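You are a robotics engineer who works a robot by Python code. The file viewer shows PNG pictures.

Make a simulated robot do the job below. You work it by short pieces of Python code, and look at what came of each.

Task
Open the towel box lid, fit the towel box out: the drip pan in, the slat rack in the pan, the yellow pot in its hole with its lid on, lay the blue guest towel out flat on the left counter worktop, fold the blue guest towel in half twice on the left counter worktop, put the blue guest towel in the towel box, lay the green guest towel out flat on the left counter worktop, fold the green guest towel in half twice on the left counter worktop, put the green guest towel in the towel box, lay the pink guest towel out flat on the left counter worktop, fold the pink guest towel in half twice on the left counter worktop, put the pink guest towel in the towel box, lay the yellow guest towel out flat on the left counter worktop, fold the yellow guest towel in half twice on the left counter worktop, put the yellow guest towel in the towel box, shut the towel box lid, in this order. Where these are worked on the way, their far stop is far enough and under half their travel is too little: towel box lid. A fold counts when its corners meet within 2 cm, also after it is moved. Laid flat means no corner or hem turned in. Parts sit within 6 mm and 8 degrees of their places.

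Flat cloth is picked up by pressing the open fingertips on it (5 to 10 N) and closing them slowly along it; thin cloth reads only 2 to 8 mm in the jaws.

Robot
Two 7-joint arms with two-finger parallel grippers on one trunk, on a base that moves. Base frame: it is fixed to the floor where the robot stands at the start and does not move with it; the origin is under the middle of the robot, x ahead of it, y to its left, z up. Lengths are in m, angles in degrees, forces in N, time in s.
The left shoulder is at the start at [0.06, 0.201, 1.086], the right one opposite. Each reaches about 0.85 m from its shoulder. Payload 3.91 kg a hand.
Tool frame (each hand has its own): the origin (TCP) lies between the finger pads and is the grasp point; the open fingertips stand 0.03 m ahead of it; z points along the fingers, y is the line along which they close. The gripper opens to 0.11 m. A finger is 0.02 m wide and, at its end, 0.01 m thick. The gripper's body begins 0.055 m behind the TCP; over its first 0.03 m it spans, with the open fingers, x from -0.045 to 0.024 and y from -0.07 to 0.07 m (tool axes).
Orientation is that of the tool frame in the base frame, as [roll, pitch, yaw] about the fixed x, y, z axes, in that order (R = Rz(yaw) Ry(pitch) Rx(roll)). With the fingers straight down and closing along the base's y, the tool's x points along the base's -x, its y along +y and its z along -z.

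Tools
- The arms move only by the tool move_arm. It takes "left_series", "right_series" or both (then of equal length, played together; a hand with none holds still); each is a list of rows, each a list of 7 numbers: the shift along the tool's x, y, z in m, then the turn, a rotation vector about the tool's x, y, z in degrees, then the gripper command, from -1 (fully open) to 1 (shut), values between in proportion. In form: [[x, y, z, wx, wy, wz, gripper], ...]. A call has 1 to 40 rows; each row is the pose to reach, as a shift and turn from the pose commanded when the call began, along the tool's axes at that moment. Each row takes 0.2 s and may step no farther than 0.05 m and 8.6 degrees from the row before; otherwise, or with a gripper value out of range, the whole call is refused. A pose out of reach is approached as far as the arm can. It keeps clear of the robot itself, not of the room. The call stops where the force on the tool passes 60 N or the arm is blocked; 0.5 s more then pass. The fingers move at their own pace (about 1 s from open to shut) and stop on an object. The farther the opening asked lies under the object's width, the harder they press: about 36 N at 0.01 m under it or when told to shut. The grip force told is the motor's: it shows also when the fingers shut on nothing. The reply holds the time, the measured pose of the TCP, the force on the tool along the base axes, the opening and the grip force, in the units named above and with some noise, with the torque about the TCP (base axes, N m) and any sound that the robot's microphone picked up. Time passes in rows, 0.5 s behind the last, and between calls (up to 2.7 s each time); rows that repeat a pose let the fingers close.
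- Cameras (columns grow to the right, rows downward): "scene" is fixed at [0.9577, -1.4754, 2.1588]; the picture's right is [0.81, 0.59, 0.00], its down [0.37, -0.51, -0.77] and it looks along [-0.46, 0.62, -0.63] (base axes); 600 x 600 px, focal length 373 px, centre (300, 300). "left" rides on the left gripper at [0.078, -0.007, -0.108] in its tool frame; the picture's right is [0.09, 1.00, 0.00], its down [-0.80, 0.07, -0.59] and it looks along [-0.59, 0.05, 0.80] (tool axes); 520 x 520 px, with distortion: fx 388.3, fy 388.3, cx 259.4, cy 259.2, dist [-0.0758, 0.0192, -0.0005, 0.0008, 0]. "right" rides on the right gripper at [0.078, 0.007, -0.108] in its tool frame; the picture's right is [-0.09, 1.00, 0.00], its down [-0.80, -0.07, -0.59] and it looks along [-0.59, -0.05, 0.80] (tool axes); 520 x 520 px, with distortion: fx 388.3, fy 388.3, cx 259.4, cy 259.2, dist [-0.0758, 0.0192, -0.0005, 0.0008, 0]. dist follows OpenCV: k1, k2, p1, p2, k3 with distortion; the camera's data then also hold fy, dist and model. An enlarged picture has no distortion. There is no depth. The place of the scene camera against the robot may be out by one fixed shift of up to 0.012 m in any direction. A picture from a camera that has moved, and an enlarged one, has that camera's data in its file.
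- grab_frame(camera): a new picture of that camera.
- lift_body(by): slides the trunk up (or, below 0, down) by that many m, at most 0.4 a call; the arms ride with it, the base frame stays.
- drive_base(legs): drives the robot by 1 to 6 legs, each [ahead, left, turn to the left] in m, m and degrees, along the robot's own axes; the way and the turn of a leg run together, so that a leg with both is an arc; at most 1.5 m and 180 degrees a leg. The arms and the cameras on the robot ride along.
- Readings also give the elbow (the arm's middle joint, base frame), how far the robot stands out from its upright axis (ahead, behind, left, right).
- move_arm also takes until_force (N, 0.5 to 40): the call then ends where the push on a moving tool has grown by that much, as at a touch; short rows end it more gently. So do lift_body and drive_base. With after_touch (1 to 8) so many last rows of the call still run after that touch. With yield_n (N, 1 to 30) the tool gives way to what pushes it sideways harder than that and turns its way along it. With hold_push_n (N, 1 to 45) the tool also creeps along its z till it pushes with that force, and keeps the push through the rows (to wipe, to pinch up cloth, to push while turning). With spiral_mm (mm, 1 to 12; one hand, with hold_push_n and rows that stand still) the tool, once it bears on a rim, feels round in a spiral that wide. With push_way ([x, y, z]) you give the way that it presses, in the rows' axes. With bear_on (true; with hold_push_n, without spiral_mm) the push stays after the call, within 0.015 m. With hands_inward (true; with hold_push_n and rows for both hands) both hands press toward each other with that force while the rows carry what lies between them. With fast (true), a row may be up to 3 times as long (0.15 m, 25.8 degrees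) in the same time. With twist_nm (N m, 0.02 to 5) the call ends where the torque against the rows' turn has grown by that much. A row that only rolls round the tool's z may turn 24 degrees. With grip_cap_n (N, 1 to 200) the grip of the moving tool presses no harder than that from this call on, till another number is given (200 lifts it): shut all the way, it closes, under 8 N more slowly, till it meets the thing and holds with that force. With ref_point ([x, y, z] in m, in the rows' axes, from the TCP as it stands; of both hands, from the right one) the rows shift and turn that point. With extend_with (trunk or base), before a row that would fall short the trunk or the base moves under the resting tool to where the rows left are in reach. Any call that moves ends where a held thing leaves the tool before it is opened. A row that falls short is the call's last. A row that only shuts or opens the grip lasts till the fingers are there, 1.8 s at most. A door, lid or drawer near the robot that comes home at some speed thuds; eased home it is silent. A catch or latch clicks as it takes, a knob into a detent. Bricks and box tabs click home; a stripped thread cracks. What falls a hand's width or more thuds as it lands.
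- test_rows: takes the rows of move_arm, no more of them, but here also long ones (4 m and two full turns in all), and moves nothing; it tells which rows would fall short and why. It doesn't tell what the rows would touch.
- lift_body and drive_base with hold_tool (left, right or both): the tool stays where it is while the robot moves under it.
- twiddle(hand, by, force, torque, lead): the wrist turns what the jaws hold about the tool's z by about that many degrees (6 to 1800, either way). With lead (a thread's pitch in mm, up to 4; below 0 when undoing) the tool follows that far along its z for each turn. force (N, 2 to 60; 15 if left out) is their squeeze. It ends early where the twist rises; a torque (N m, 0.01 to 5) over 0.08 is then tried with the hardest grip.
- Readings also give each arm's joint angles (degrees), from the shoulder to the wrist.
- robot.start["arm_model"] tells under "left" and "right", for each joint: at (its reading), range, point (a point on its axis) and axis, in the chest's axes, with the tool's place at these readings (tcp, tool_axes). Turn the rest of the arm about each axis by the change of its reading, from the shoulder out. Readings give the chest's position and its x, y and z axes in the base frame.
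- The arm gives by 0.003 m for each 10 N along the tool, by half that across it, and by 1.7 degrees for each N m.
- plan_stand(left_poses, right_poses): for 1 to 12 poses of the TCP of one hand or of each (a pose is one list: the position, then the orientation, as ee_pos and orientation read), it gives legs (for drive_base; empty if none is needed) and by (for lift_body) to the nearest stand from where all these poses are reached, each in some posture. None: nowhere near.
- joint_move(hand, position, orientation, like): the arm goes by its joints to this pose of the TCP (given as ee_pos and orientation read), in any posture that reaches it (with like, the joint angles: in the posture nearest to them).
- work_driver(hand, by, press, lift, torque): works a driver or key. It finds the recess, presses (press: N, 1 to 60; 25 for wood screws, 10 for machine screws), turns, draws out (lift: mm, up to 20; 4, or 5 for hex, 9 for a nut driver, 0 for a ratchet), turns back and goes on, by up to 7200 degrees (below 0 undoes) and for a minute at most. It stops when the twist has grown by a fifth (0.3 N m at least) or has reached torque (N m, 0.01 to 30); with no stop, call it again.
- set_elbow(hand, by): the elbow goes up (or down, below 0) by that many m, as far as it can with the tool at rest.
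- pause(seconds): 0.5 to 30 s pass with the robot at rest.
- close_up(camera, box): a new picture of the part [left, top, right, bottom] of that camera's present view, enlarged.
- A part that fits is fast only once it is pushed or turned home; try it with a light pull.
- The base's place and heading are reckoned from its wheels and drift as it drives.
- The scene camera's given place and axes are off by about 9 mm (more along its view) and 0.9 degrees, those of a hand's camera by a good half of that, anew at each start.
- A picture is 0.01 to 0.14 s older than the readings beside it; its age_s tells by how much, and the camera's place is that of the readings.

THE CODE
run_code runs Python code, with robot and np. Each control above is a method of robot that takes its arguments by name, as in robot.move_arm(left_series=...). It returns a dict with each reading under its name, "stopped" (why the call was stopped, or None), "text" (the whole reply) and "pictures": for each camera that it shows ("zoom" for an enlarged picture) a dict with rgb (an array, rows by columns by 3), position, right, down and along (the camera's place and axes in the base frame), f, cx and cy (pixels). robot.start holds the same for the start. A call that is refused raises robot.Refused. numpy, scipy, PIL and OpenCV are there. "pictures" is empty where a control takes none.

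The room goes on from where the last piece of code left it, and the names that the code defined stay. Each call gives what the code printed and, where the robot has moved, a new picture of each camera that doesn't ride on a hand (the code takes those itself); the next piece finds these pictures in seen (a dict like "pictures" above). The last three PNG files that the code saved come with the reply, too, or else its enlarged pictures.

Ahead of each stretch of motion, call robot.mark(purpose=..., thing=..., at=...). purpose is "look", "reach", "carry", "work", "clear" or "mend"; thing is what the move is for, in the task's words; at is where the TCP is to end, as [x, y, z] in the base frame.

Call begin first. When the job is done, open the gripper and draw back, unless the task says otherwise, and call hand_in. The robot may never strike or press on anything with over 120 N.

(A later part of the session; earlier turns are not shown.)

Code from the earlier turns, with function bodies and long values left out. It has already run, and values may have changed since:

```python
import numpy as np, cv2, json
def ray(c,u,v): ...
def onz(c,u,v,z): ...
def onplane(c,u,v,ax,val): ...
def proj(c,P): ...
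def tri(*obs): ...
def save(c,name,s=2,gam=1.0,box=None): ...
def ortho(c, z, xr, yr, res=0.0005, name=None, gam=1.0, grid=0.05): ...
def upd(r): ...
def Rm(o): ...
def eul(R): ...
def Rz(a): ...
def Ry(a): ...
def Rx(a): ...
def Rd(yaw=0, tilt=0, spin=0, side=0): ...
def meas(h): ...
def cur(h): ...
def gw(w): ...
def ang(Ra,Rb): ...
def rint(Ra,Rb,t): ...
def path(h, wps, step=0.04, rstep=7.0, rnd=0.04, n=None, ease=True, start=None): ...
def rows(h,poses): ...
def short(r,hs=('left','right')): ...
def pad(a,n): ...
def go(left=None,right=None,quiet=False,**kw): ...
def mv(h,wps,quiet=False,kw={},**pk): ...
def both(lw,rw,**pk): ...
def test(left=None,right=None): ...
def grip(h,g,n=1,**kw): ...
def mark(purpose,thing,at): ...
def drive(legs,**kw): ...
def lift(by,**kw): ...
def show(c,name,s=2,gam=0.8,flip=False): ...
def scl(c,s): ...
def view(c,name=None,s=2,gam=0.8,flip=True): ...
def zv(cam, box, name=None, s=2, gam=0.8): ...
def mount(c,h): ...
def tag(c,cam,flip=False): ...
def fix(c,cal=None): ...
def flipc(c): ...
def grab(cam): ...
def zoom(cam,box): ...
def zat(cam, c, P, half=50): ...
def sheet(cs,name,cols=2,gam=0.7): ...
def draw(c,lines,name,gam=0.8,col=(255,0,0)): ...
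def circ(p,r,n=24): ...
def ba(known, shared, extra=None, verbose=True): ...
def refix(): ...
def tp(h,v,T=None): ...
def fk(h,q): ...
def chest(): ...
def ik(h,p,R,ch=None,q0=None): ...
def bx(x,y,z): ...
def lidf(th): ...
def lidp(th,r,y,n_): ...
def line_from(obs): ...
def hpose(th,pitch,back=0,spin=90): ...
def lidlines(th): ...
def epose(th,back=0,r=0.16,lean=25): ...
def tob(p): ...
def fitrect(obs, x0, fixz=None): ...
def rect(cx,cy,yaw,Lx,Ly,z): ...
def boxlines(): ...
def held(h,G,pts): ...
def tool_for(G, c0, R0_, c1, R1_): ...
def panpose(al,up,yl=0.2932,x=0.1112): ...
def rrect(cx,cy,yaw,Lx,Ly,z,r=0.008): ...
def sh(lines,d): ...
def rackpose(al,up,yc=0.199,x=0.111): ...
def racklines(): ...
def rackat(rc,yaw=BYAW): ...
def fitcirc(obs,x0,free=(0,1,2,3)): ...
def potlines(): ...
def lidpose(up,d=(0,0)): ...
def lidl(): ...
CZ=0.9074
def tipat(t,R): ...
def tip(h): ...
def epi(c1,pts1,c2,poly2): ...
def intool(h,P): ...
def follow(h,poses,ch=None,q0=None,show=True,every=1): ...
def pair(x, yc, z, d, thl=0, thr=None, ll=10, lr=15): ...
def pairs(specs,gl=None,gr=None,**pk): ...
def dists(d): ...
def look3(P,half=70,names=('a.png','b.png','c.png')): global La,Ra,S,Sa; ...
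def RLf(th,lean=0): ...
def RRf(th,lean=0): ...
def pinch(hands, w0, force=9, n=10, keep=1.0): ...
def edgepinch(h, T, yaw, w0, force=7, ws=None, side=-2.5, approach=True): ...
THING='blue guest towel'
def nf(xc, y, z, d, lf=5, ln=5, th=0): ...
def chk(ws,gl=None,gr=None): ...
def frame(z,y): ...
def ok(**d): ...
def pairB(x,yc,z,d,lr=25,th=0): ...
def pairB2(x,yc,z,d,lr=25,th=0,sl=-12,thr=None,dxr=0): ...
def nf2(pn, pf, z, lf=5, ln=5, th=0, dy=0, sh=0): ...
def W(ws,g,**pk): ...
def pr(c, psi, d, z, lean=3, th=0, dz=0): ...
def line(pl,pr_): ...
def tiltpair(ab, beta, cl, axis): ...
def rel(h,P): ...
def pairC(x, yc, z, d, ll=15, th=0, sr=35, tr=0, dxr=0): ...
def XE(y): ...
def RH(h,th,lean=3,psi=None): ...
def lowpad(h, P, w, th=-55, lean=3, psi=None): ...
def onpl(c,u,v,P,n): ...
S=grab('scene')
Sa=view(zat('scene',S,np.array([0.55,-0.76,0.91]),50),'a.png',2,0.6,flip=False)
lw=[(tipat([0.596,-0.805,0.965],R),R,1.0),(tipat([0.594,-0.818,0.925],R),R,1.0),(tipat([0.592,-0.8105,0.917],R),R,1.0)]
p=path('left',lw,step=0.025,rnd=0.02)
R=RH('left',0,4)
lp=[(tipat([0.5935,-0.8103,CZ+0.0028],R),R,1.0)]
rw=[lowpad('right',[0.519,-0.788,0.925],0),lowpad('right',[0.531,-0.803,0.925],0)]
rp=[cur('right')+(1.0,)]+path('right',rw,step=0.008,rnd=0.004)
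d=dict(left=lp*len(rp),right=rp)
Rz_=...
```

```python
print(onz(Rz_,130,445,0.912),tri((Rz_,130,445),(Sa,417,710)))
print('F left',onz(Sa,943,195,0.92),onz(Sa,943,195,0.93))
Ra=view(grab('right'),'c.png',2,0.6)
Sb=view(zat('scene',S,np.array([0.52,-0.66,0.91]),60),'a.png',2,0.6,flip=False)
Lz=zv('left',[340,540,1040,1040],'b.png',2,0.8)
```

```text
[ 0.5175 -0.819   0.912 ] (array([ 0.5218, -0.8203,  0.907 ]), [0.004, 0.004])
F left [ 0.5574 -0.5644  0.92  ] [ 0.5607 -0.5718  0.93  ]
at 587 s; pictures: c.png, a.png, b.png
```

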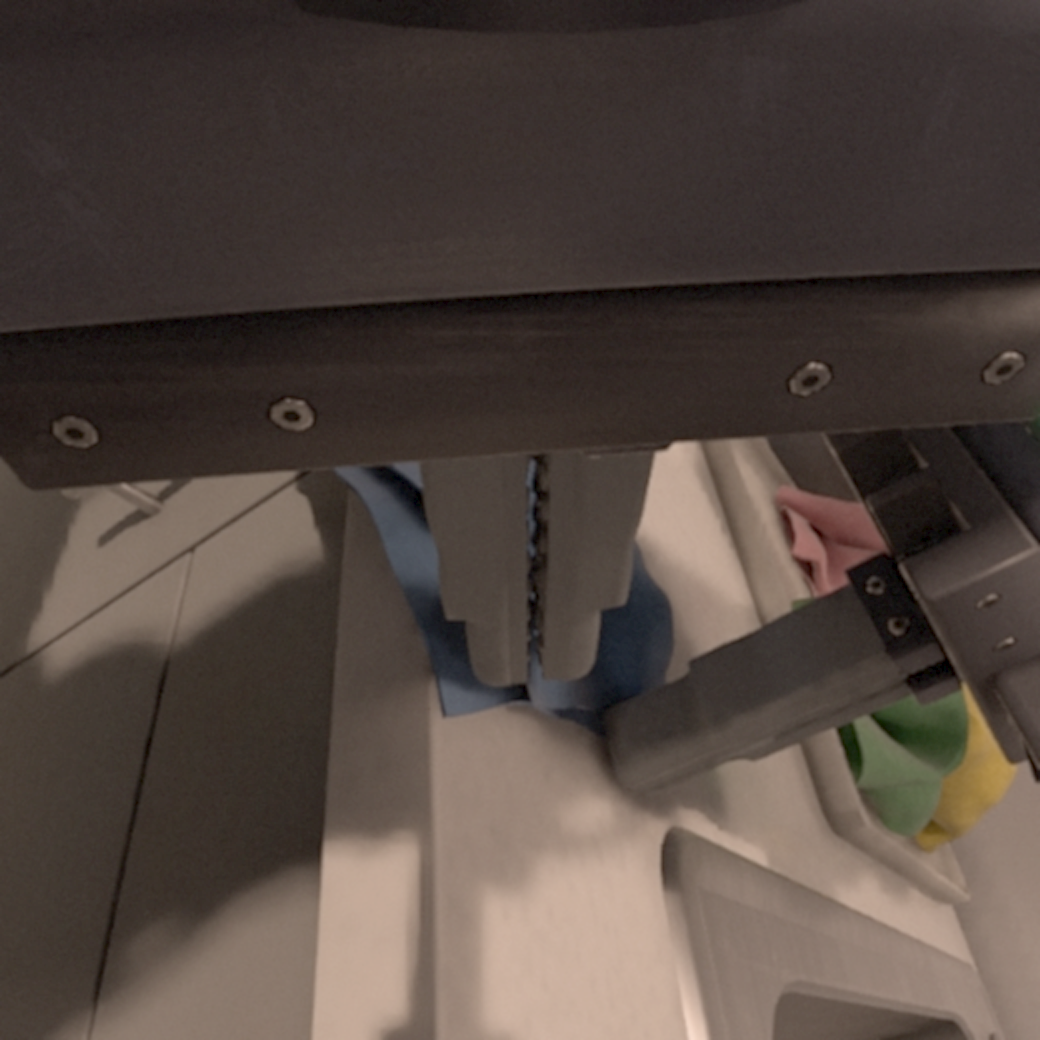

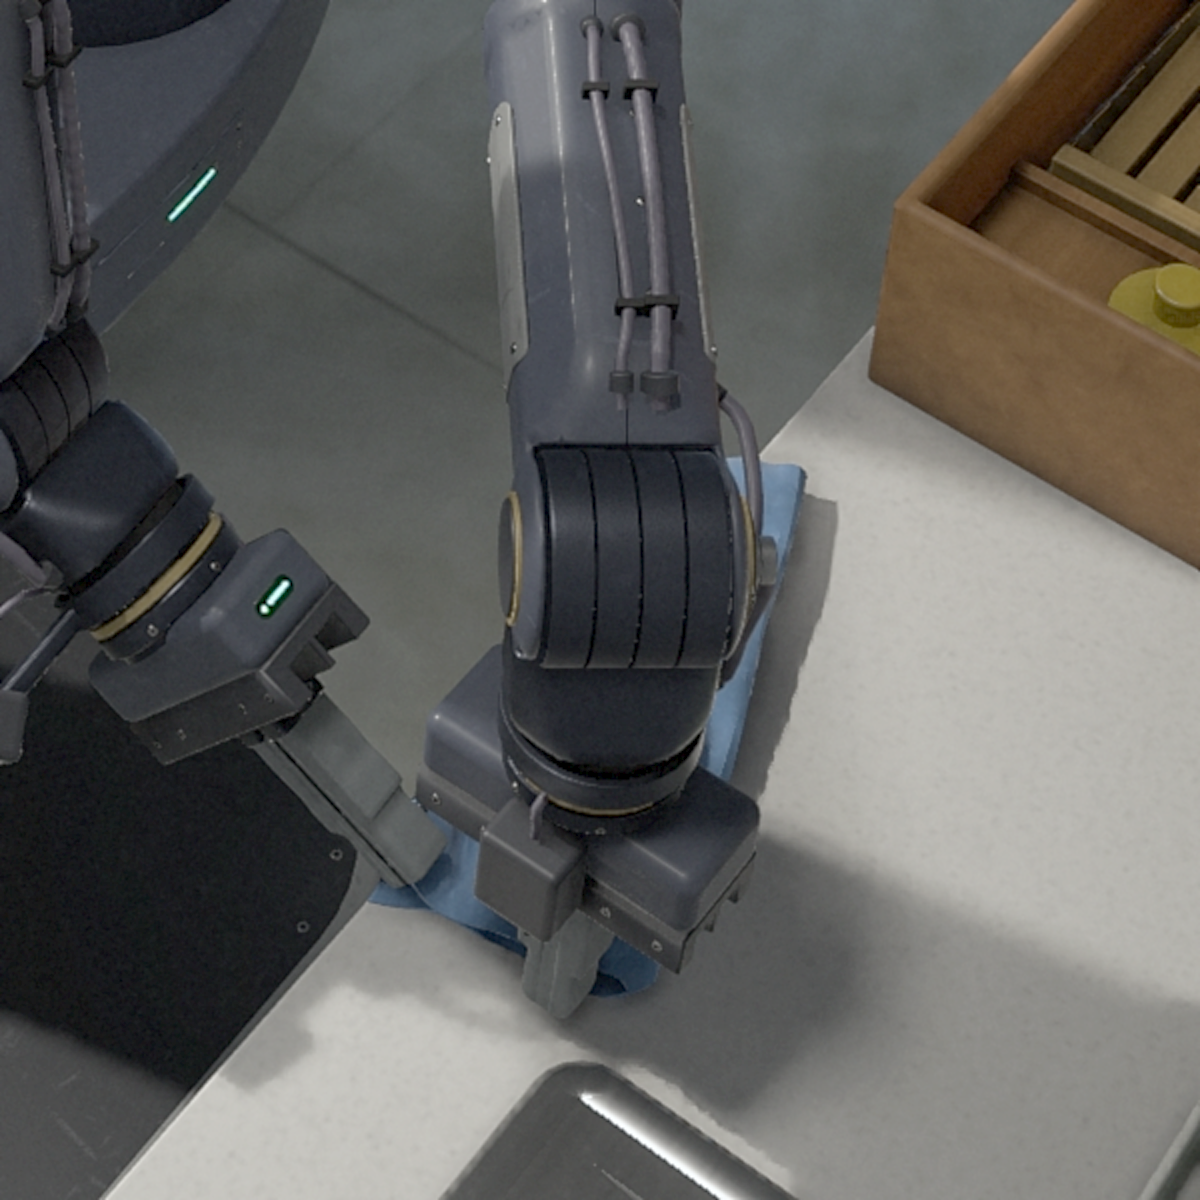

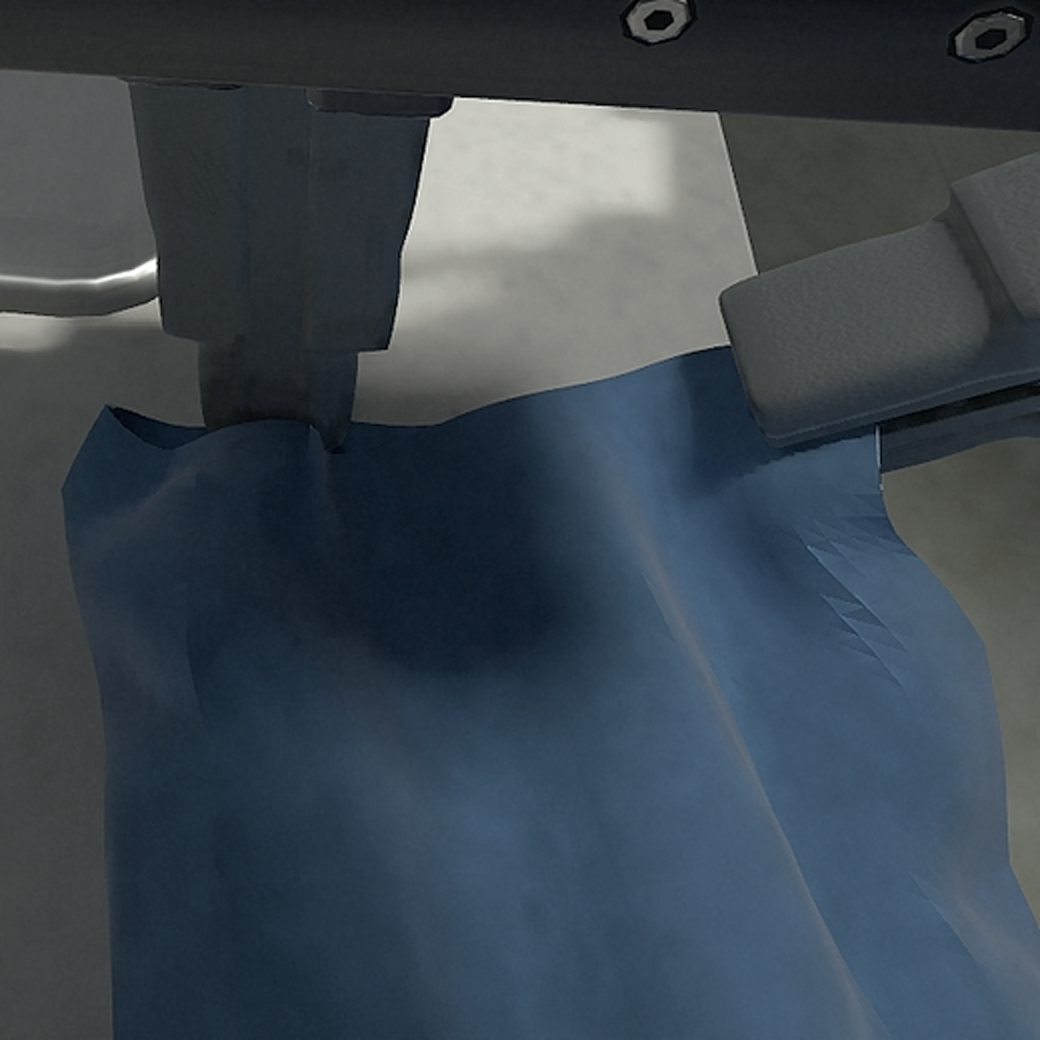

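```python
w=lowpad('right',[0.532,-0.806,0.915],0)
mark('mend',THING,w[0])
go(right=path('right',[w],n=5),until_force=2.5)
t0=tip('right'); print(t0)
p0,R0=meas('right')
piv=np.array([0.5935,-0.803,0.0])
def rotabout(p,R,c,a,sh=(0,0,0)):
    c=np.array([c[0],c[1],0.]); return (Rz(a)@(np.array(p)-c)+c+np.array(sh),Rz(a)@R)
ws=[rotabout(p0,R0,piv,-a,(0,0,-0.0006))+(1.0,) for a in (4,8,12,15)]
p=path('right',ws,rstep=2.5,rnd=0)
if ok(right=p):
    go(right=p)
    look3(np.array([0.55,-0.70,0.91]),60)
    Rz_=zv('right',[400,560,760,920],'c.png',2,0.55)
```

```text
t=588.1 stop=stopped in row 4 (right hand): the force on the tool changed by as much as was asked; the commanded pose now lies on the row's line, as far along as the tool got
 r p=[0.5076, -0.806, 0.9378] o=[-125.0, 1.8, -89.7] F=[0.6, 0.2, 0.3] M=[-0.04, 0.03, -0.06] w=0.0018 gf=36.5 q=[-36.0, 43.1, -41.1, 138.9, -5.4, -48.4, -79.0]
  >> right joints allow a turn about the tool's z of: [360.0, -120.0] | stopped in row 4 (right hand): the force on the tool changed by as much as was asked; the commanded pose now lies on the row's line, as far along as the tool got
[ 0.5322 -0.8053  0.9206]
every row is in reach
t=589.9 stop=None
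 r p=[0.5085, -0.7836, 0.9377] o=[-124.9, 1.8, -104.5] F=[0.2, 0.1, 3.5] M=[-0.14, 0.03, -0.1] w=0.0018 gf=36.1 q=[-51.7, 50.8, -41.7, 136.1, 25.9, -41.5, -79.1]
  >> right joints allow a turn about the tool's z of: [360.0, -130.0]
at 590 s; pictures: scene, a.png, b.png, c.png
```

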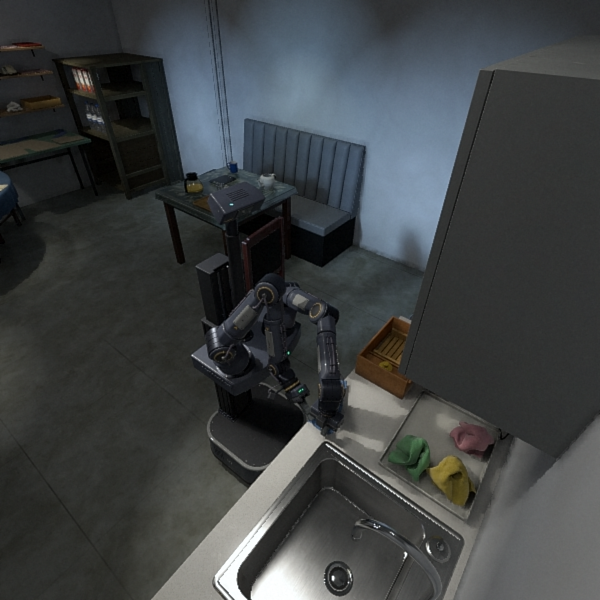

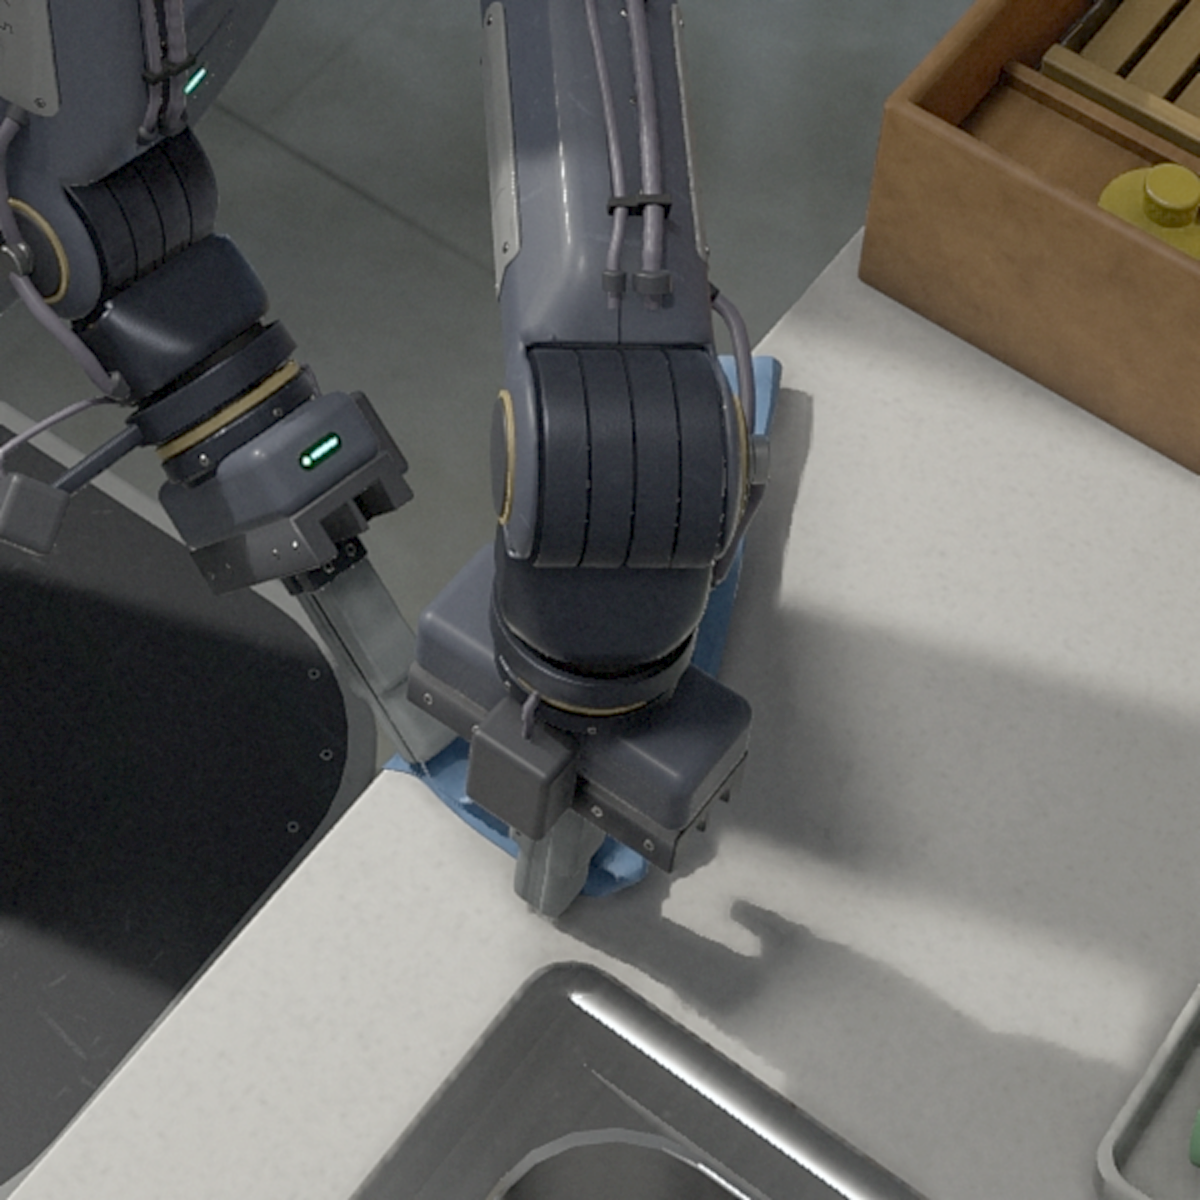

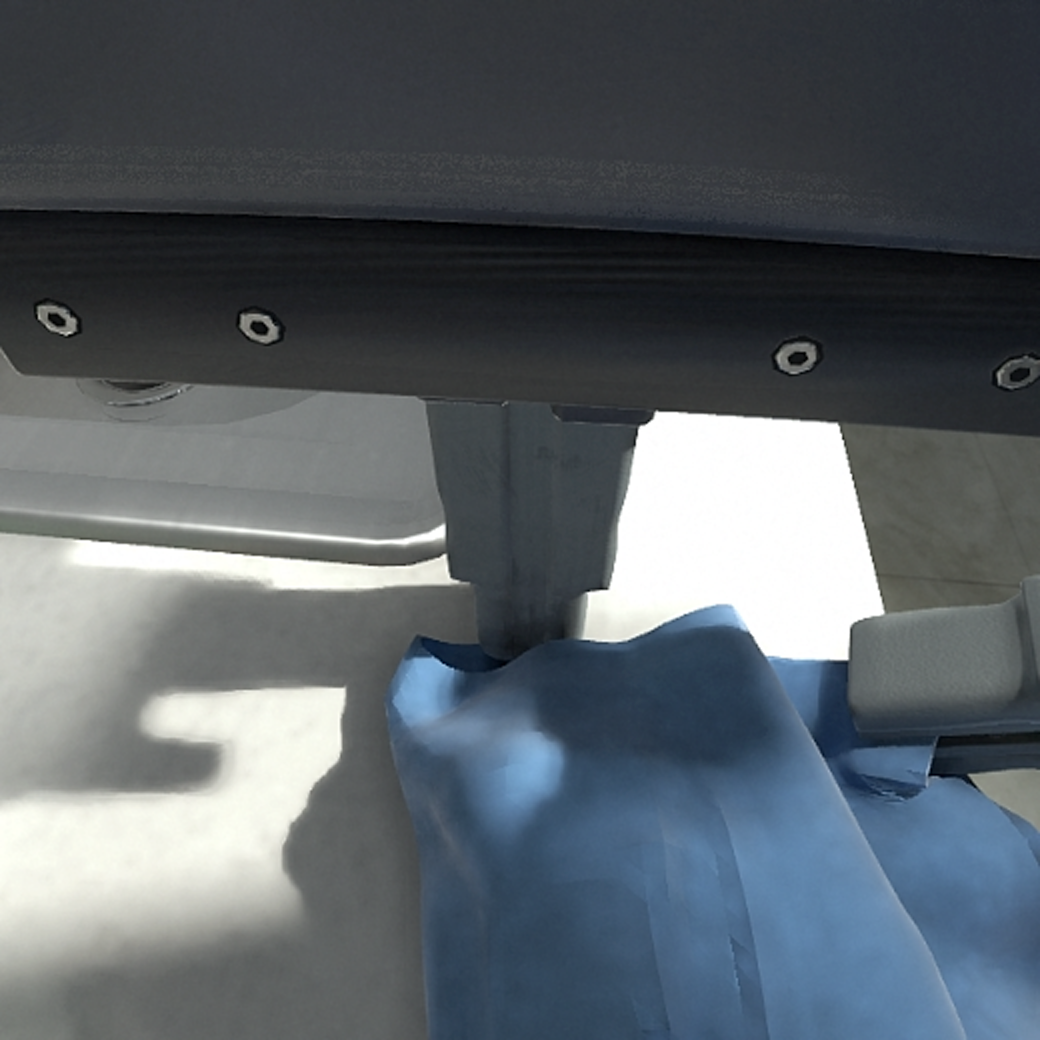

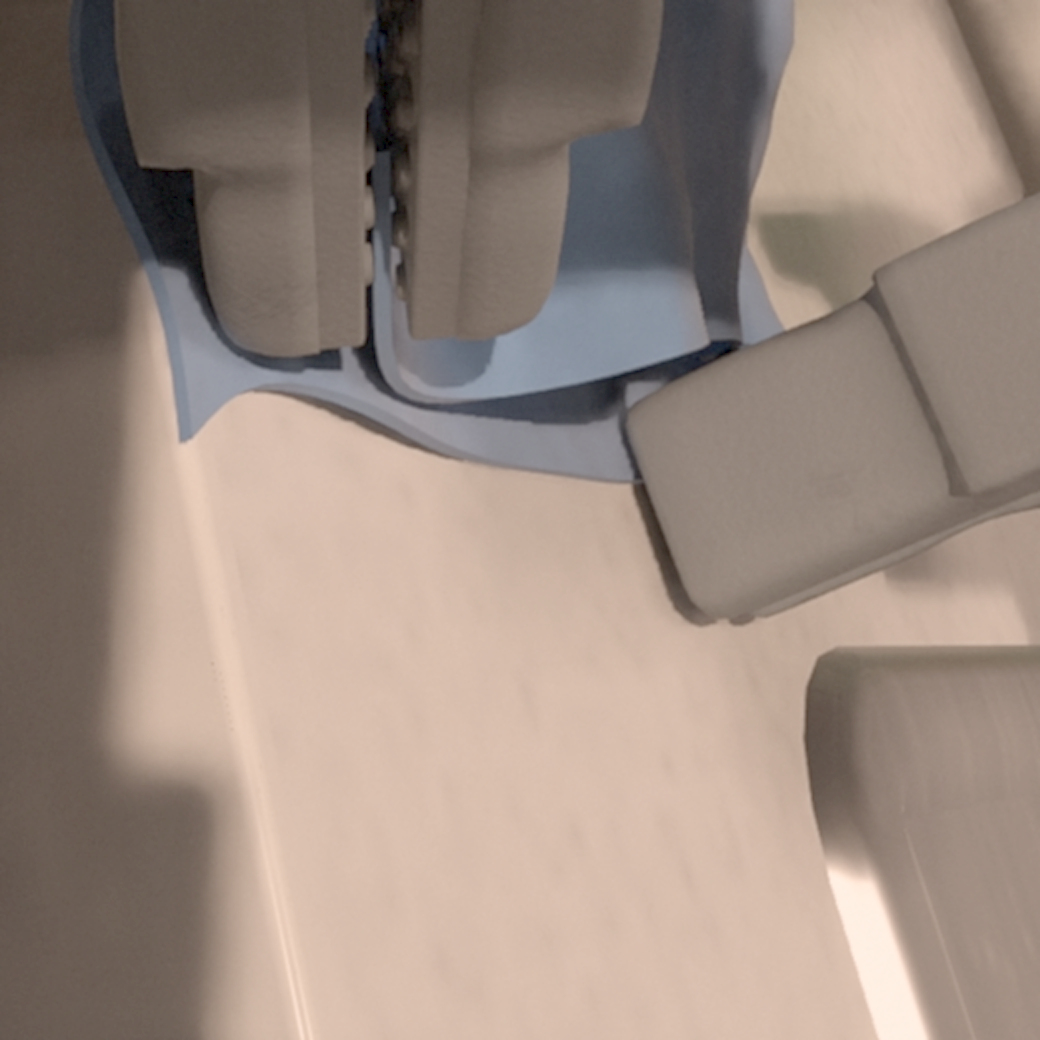

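```python
R=RH('left',0,4); R2=RH('left',-3,6)
lw=[(tipat([0.596,-0.814,0.935],R),R,1.0),(tipat([0.596,-0.79,0.968],R),R,1.0),(tipat([0.585,-0.68,0.968],R2),R2,1.0),(tipat([0.547,-0.632,0.955],R2),R2,1.0),(tipat([0.546,-0.63,0.928],R2),R2,1.0)]
p=path('left',lw,step=0.04,rnd=0.025)
if ok(left=p):
    mark('mend',THING,lw[-1][0]); go(left=p)
    look3(np.array([0.55,-0.68,0.91]),60)
```

```text
every row is in reach
t=591.8 stop=None
 l p=[0.5445, -0.6265, 0.9593] o=[177.2, 6.0, 87.5] F=[-0.4, -0.4, -0.1] M=[0.06, -0.06, 0.03] w=0.0000 gf=25.3 q=[-8.7, 48.7, 25.2, 89.9, -40.5, 56.0, -37.6]
  >> left joints allow a turn about the tool's z of: [150.0, -260.0]
at 592 s; pictures: scene, a.png, b.png, c.png
```

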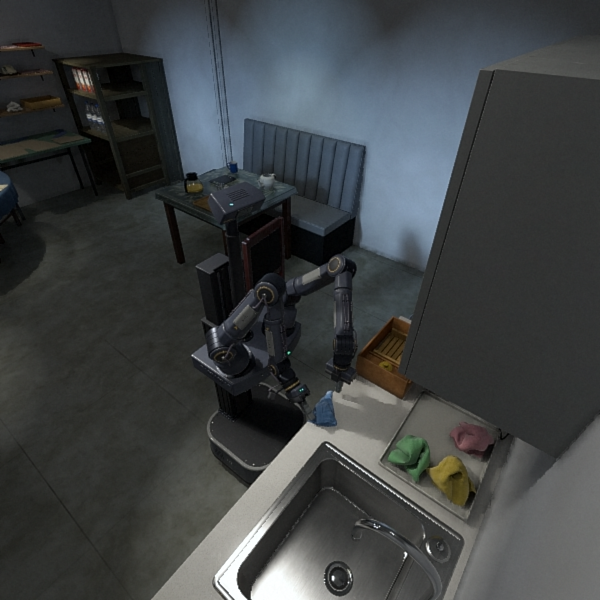

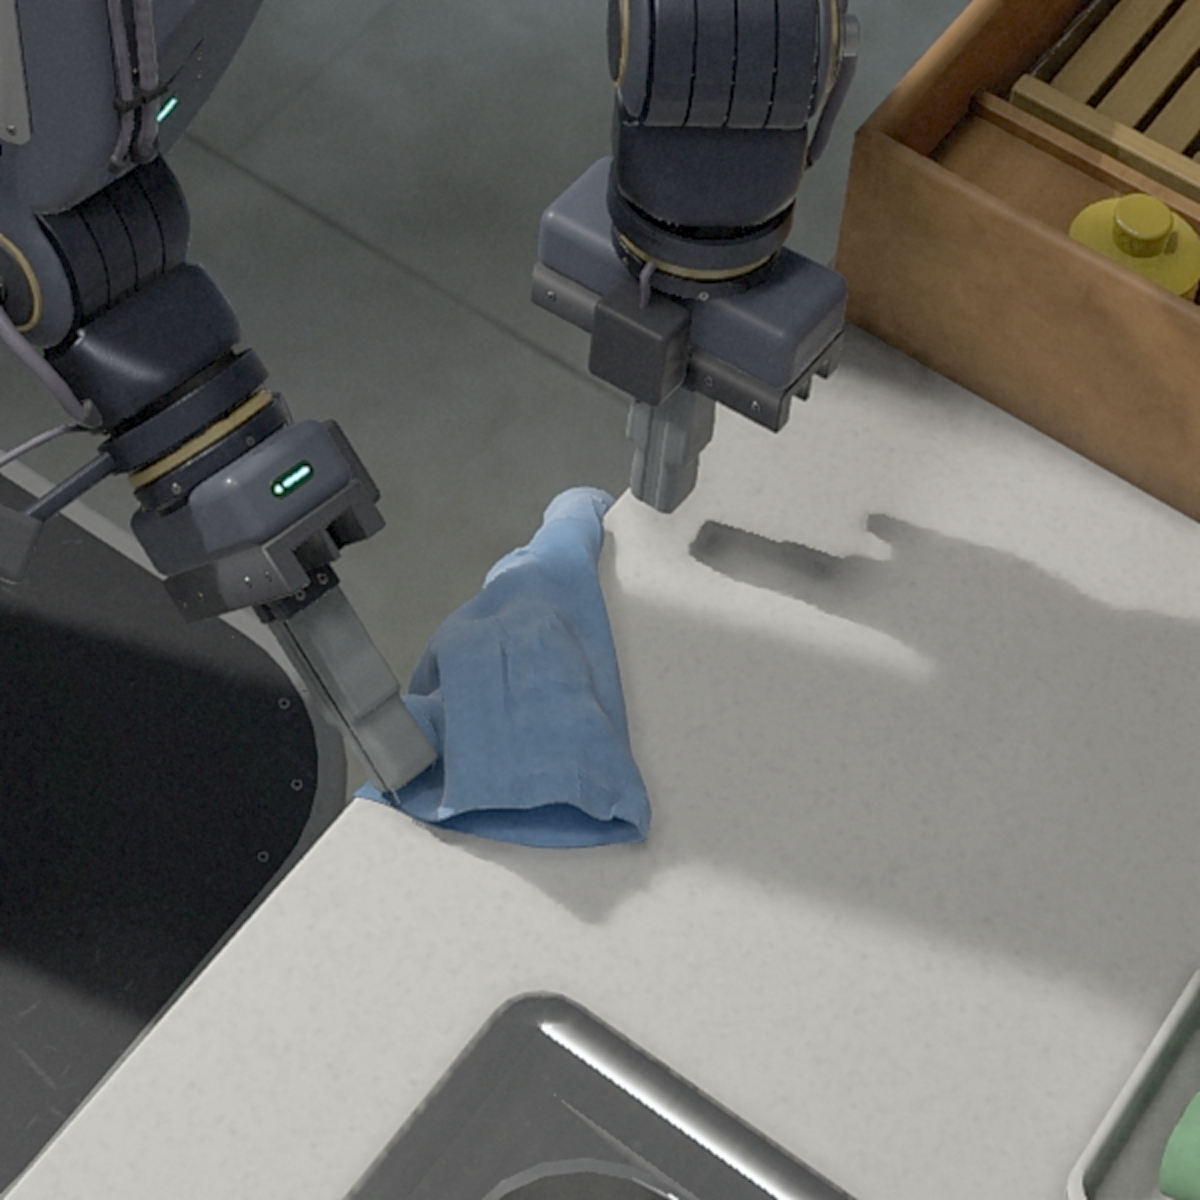

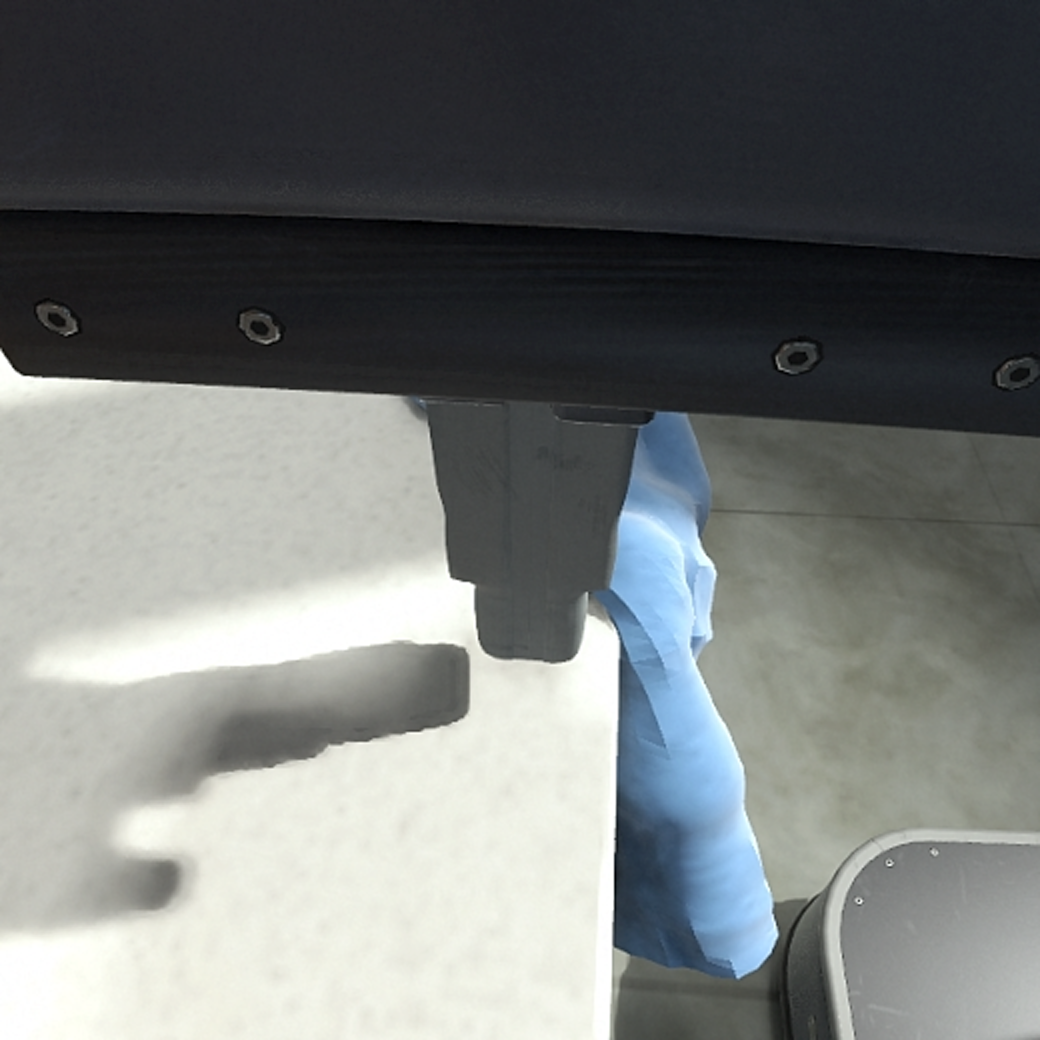

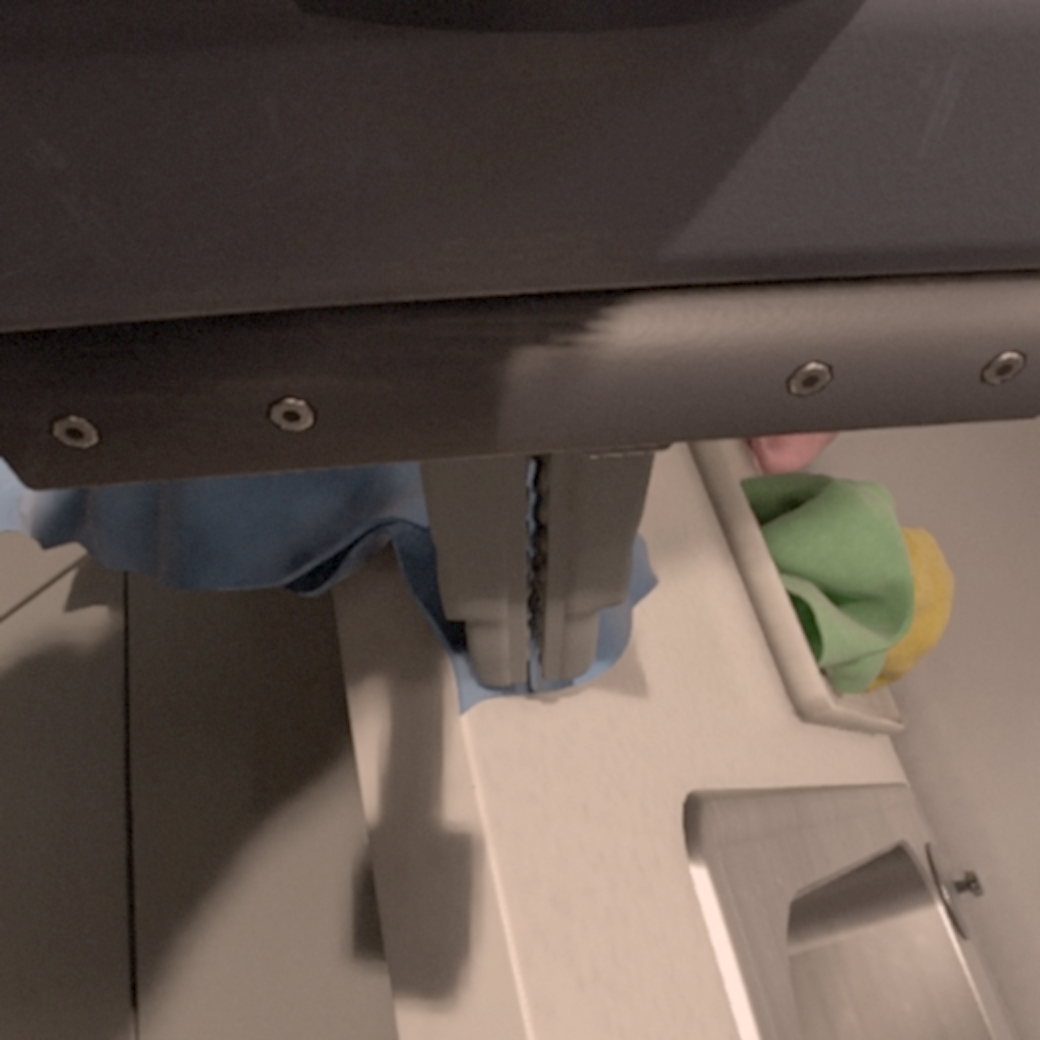

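```python
F2,e=tri((Sa,647,838),(Ra,657,579)); print(F2,e)
print('Kb',tri((Sa,354,796),(Ra,462,712)))
for uv in [(647,838),(620,700),(600,580),(560,845),(440,815),(560,800)]:
    print(uv,onz(Sa,*uv,0.912),onz(Sa,*uv,0.93))
Rz_=zv('right',[400,460,760,820],'c.png',2,0.55)
Lz=zv('left',[360,380,860,880],'b.png',2,0.8)
ortho(Sa,0.915,(0.46,0.70),(-0.86,-0.58),0.0003,'a.png',0.7,0.02);
```

```text
[ 0.6232 -0.7605  0.9215] [0.0033, 0.0033]
Kb (array([ 0.5215, -0.8022,  0.906 ]), [0.0035, 0.0035])
(647, 838) [ 0.6215 -0.7589  0.912 ] [ 0.6264 -0.7692  0.93  ]
(620, 700) [ 0.5819 -0.7147  0.912 ] [ 0.5874 -0.7257  0.93  ]
(600, 580) [ 0.5464 -0.673   0.912 ] [ 0.5524 -0.6846  0.93  ]
(560, 845) [ 0.5971 -0.7806  0.912 ] [ 0.6023 -0.7906  0.93  ]
(440, 815) [ 0.5543 -0.7967  0.912 ] [ 0.5602 -0.8065  0.93  ]
(560, 800) [ 0.5869 -0.7648  0.912 ] [ 0.5923 -0.775   0.93  ]
at 592 s; pictures: c.png, b.png, a.png
```

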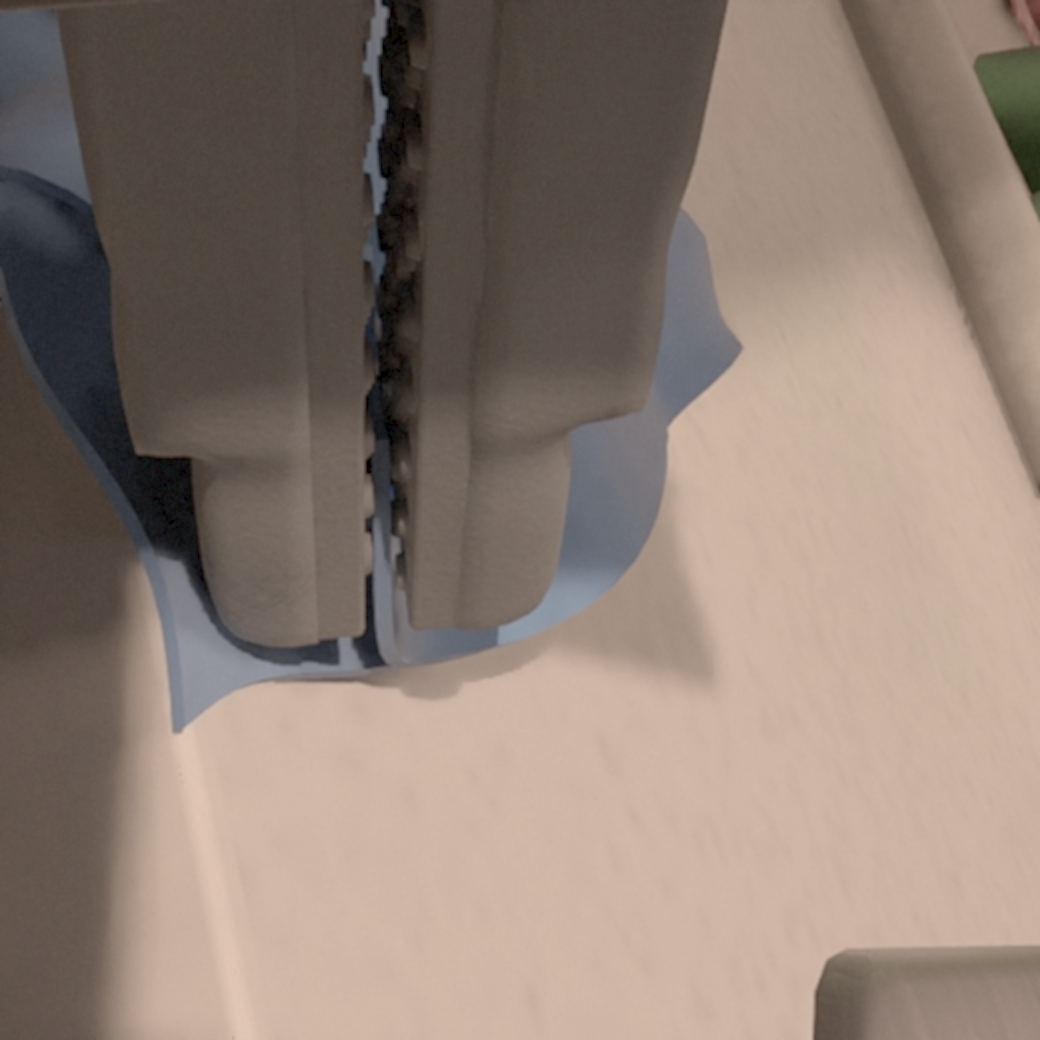

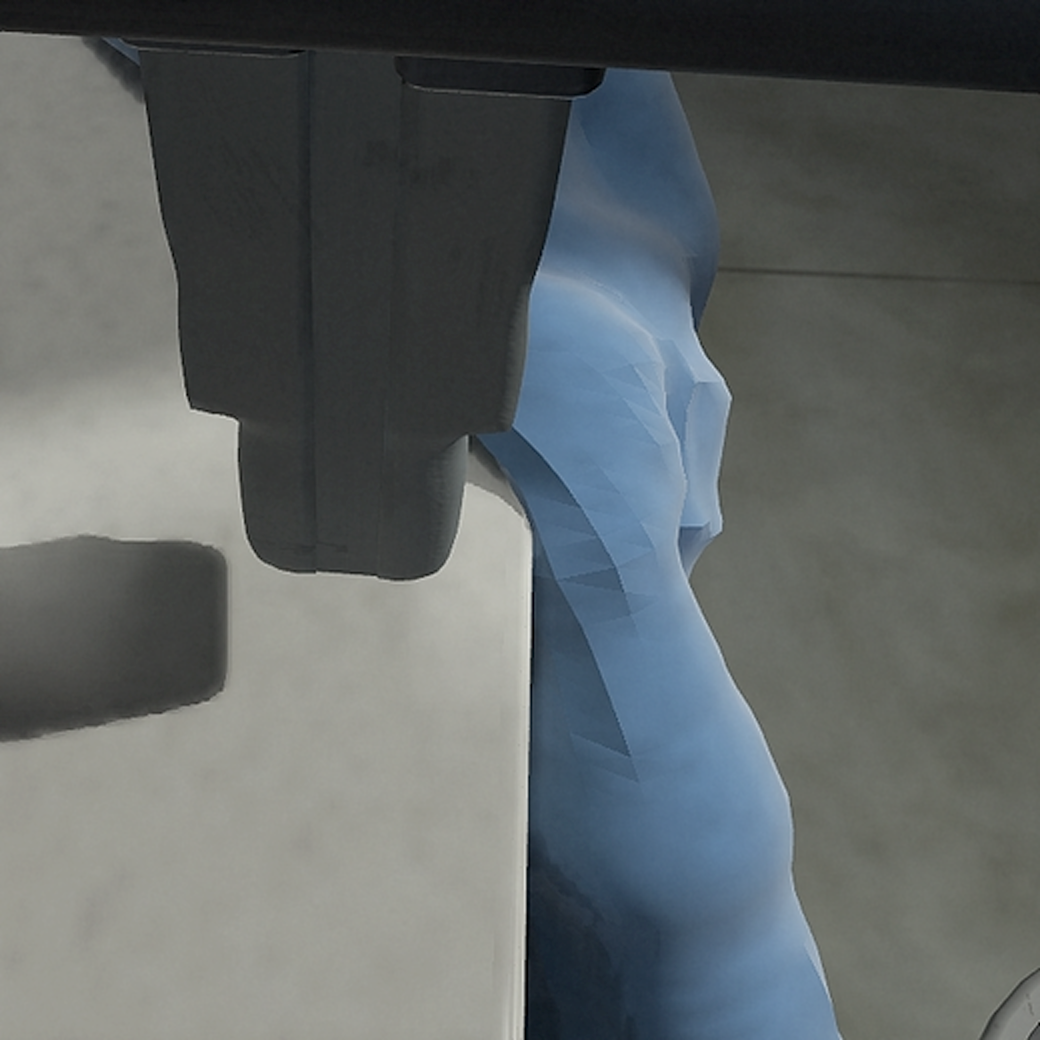

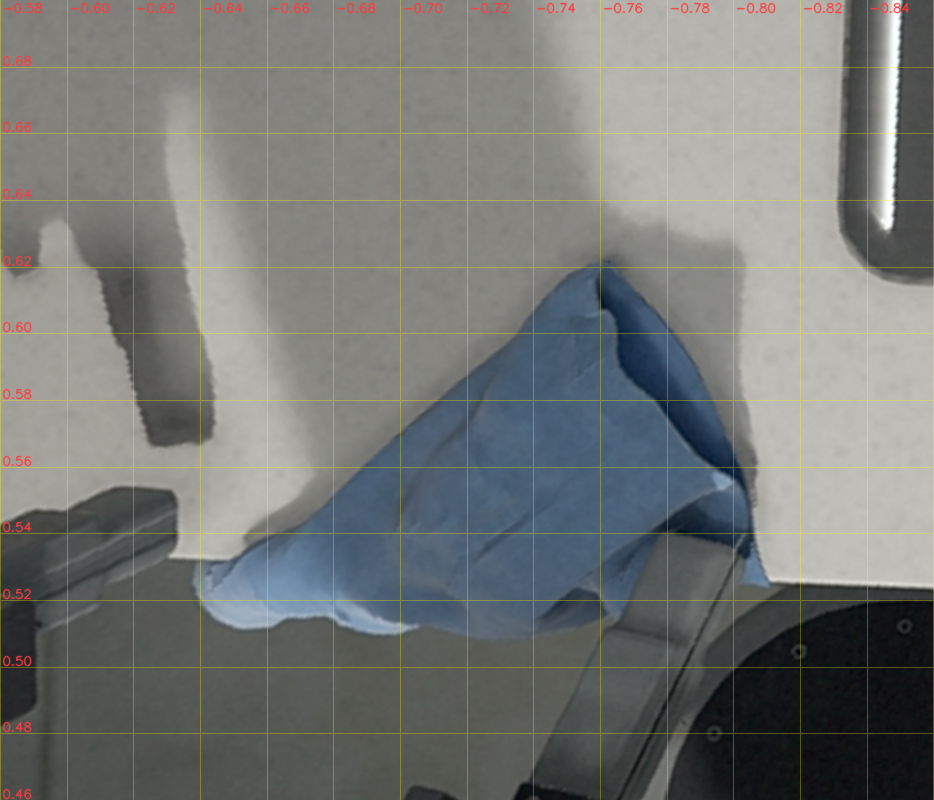

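```python
def hv(a): return np.array([np.cos(np.radians(a)),np.sin(np.radians(a)),0.])
def pinpose(C,head,th,dz=-0.001):
    s=np.sin(np.radians(-th)); c=np.cos(np.radians(th))
    P=np.r_[C[:2],CZ+0.0045+0.0106*s+dz]+hv(head)*0.0106*c
    return lowpad('right',P,0,th,3,head+90)
print(tip('right'))
C0=np.array([0.527,-0.787,0])
rw=[pinpose(C0+[0.002,0,0],0,-50),pinpose(C0+[0.004,0,0],18,-45),pinpose(C0+[0.005,0.001,0],33,-42)]
RLq=RH('left',0,2,35+2)
cL=np.array([0.617,-0.757,0])+hv(128)*0.032+hv(218)*0.018
lw=[(tipat([0.56,-0.655,0.965],RH('left',0,4,75)),RH('left',0,4,75),gw(0.015)),(tipat(cL+[0,0,0.958],RLq),RLq,gw(0.03))]
d=both(lw,rw,step=0.03,rstep=6,rnd=0.02)
if ok(**d):
    mark('mend',THING,lw[-1][0]); go(**d)
    look3(np.array([0.57,-0.73,0.91]),50)
```

```text
[ 0.5324 -0.7882  0.9205]
every row is in reach
t=594.1 stop=None
 l p=[0.5848, -0.7427, 0.9894] o=[-179.6, 2.1, 36.9] F=[-0.3, -0.1, 0.4] M=[0.01, -0.04, 0.01] w=0.0299 gf=0.1 q=[-21.3, 68.6, 33.2, 53.3, -44.7, 82.1, -87.8]
 r p=[0.5218, -0.7945, 0.9409] o=[-137.8, 2.2, -55.1] F=[0.2, 0.5, 1.0] M=[0.03, -0.03, -0.05] w=0.0018 gf=36.2 q=[-1.5, 27.9, -12.8, 123.8, -83.7, -18.7, -51.6]
  >> left joints allow a turn about the tool's z of: [90.0, -290.0] | right joints allow a turn about the tool's z of: [360.0, -120.0]
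at 595 s; pictures: scene, a.png, b.png, c.png
```

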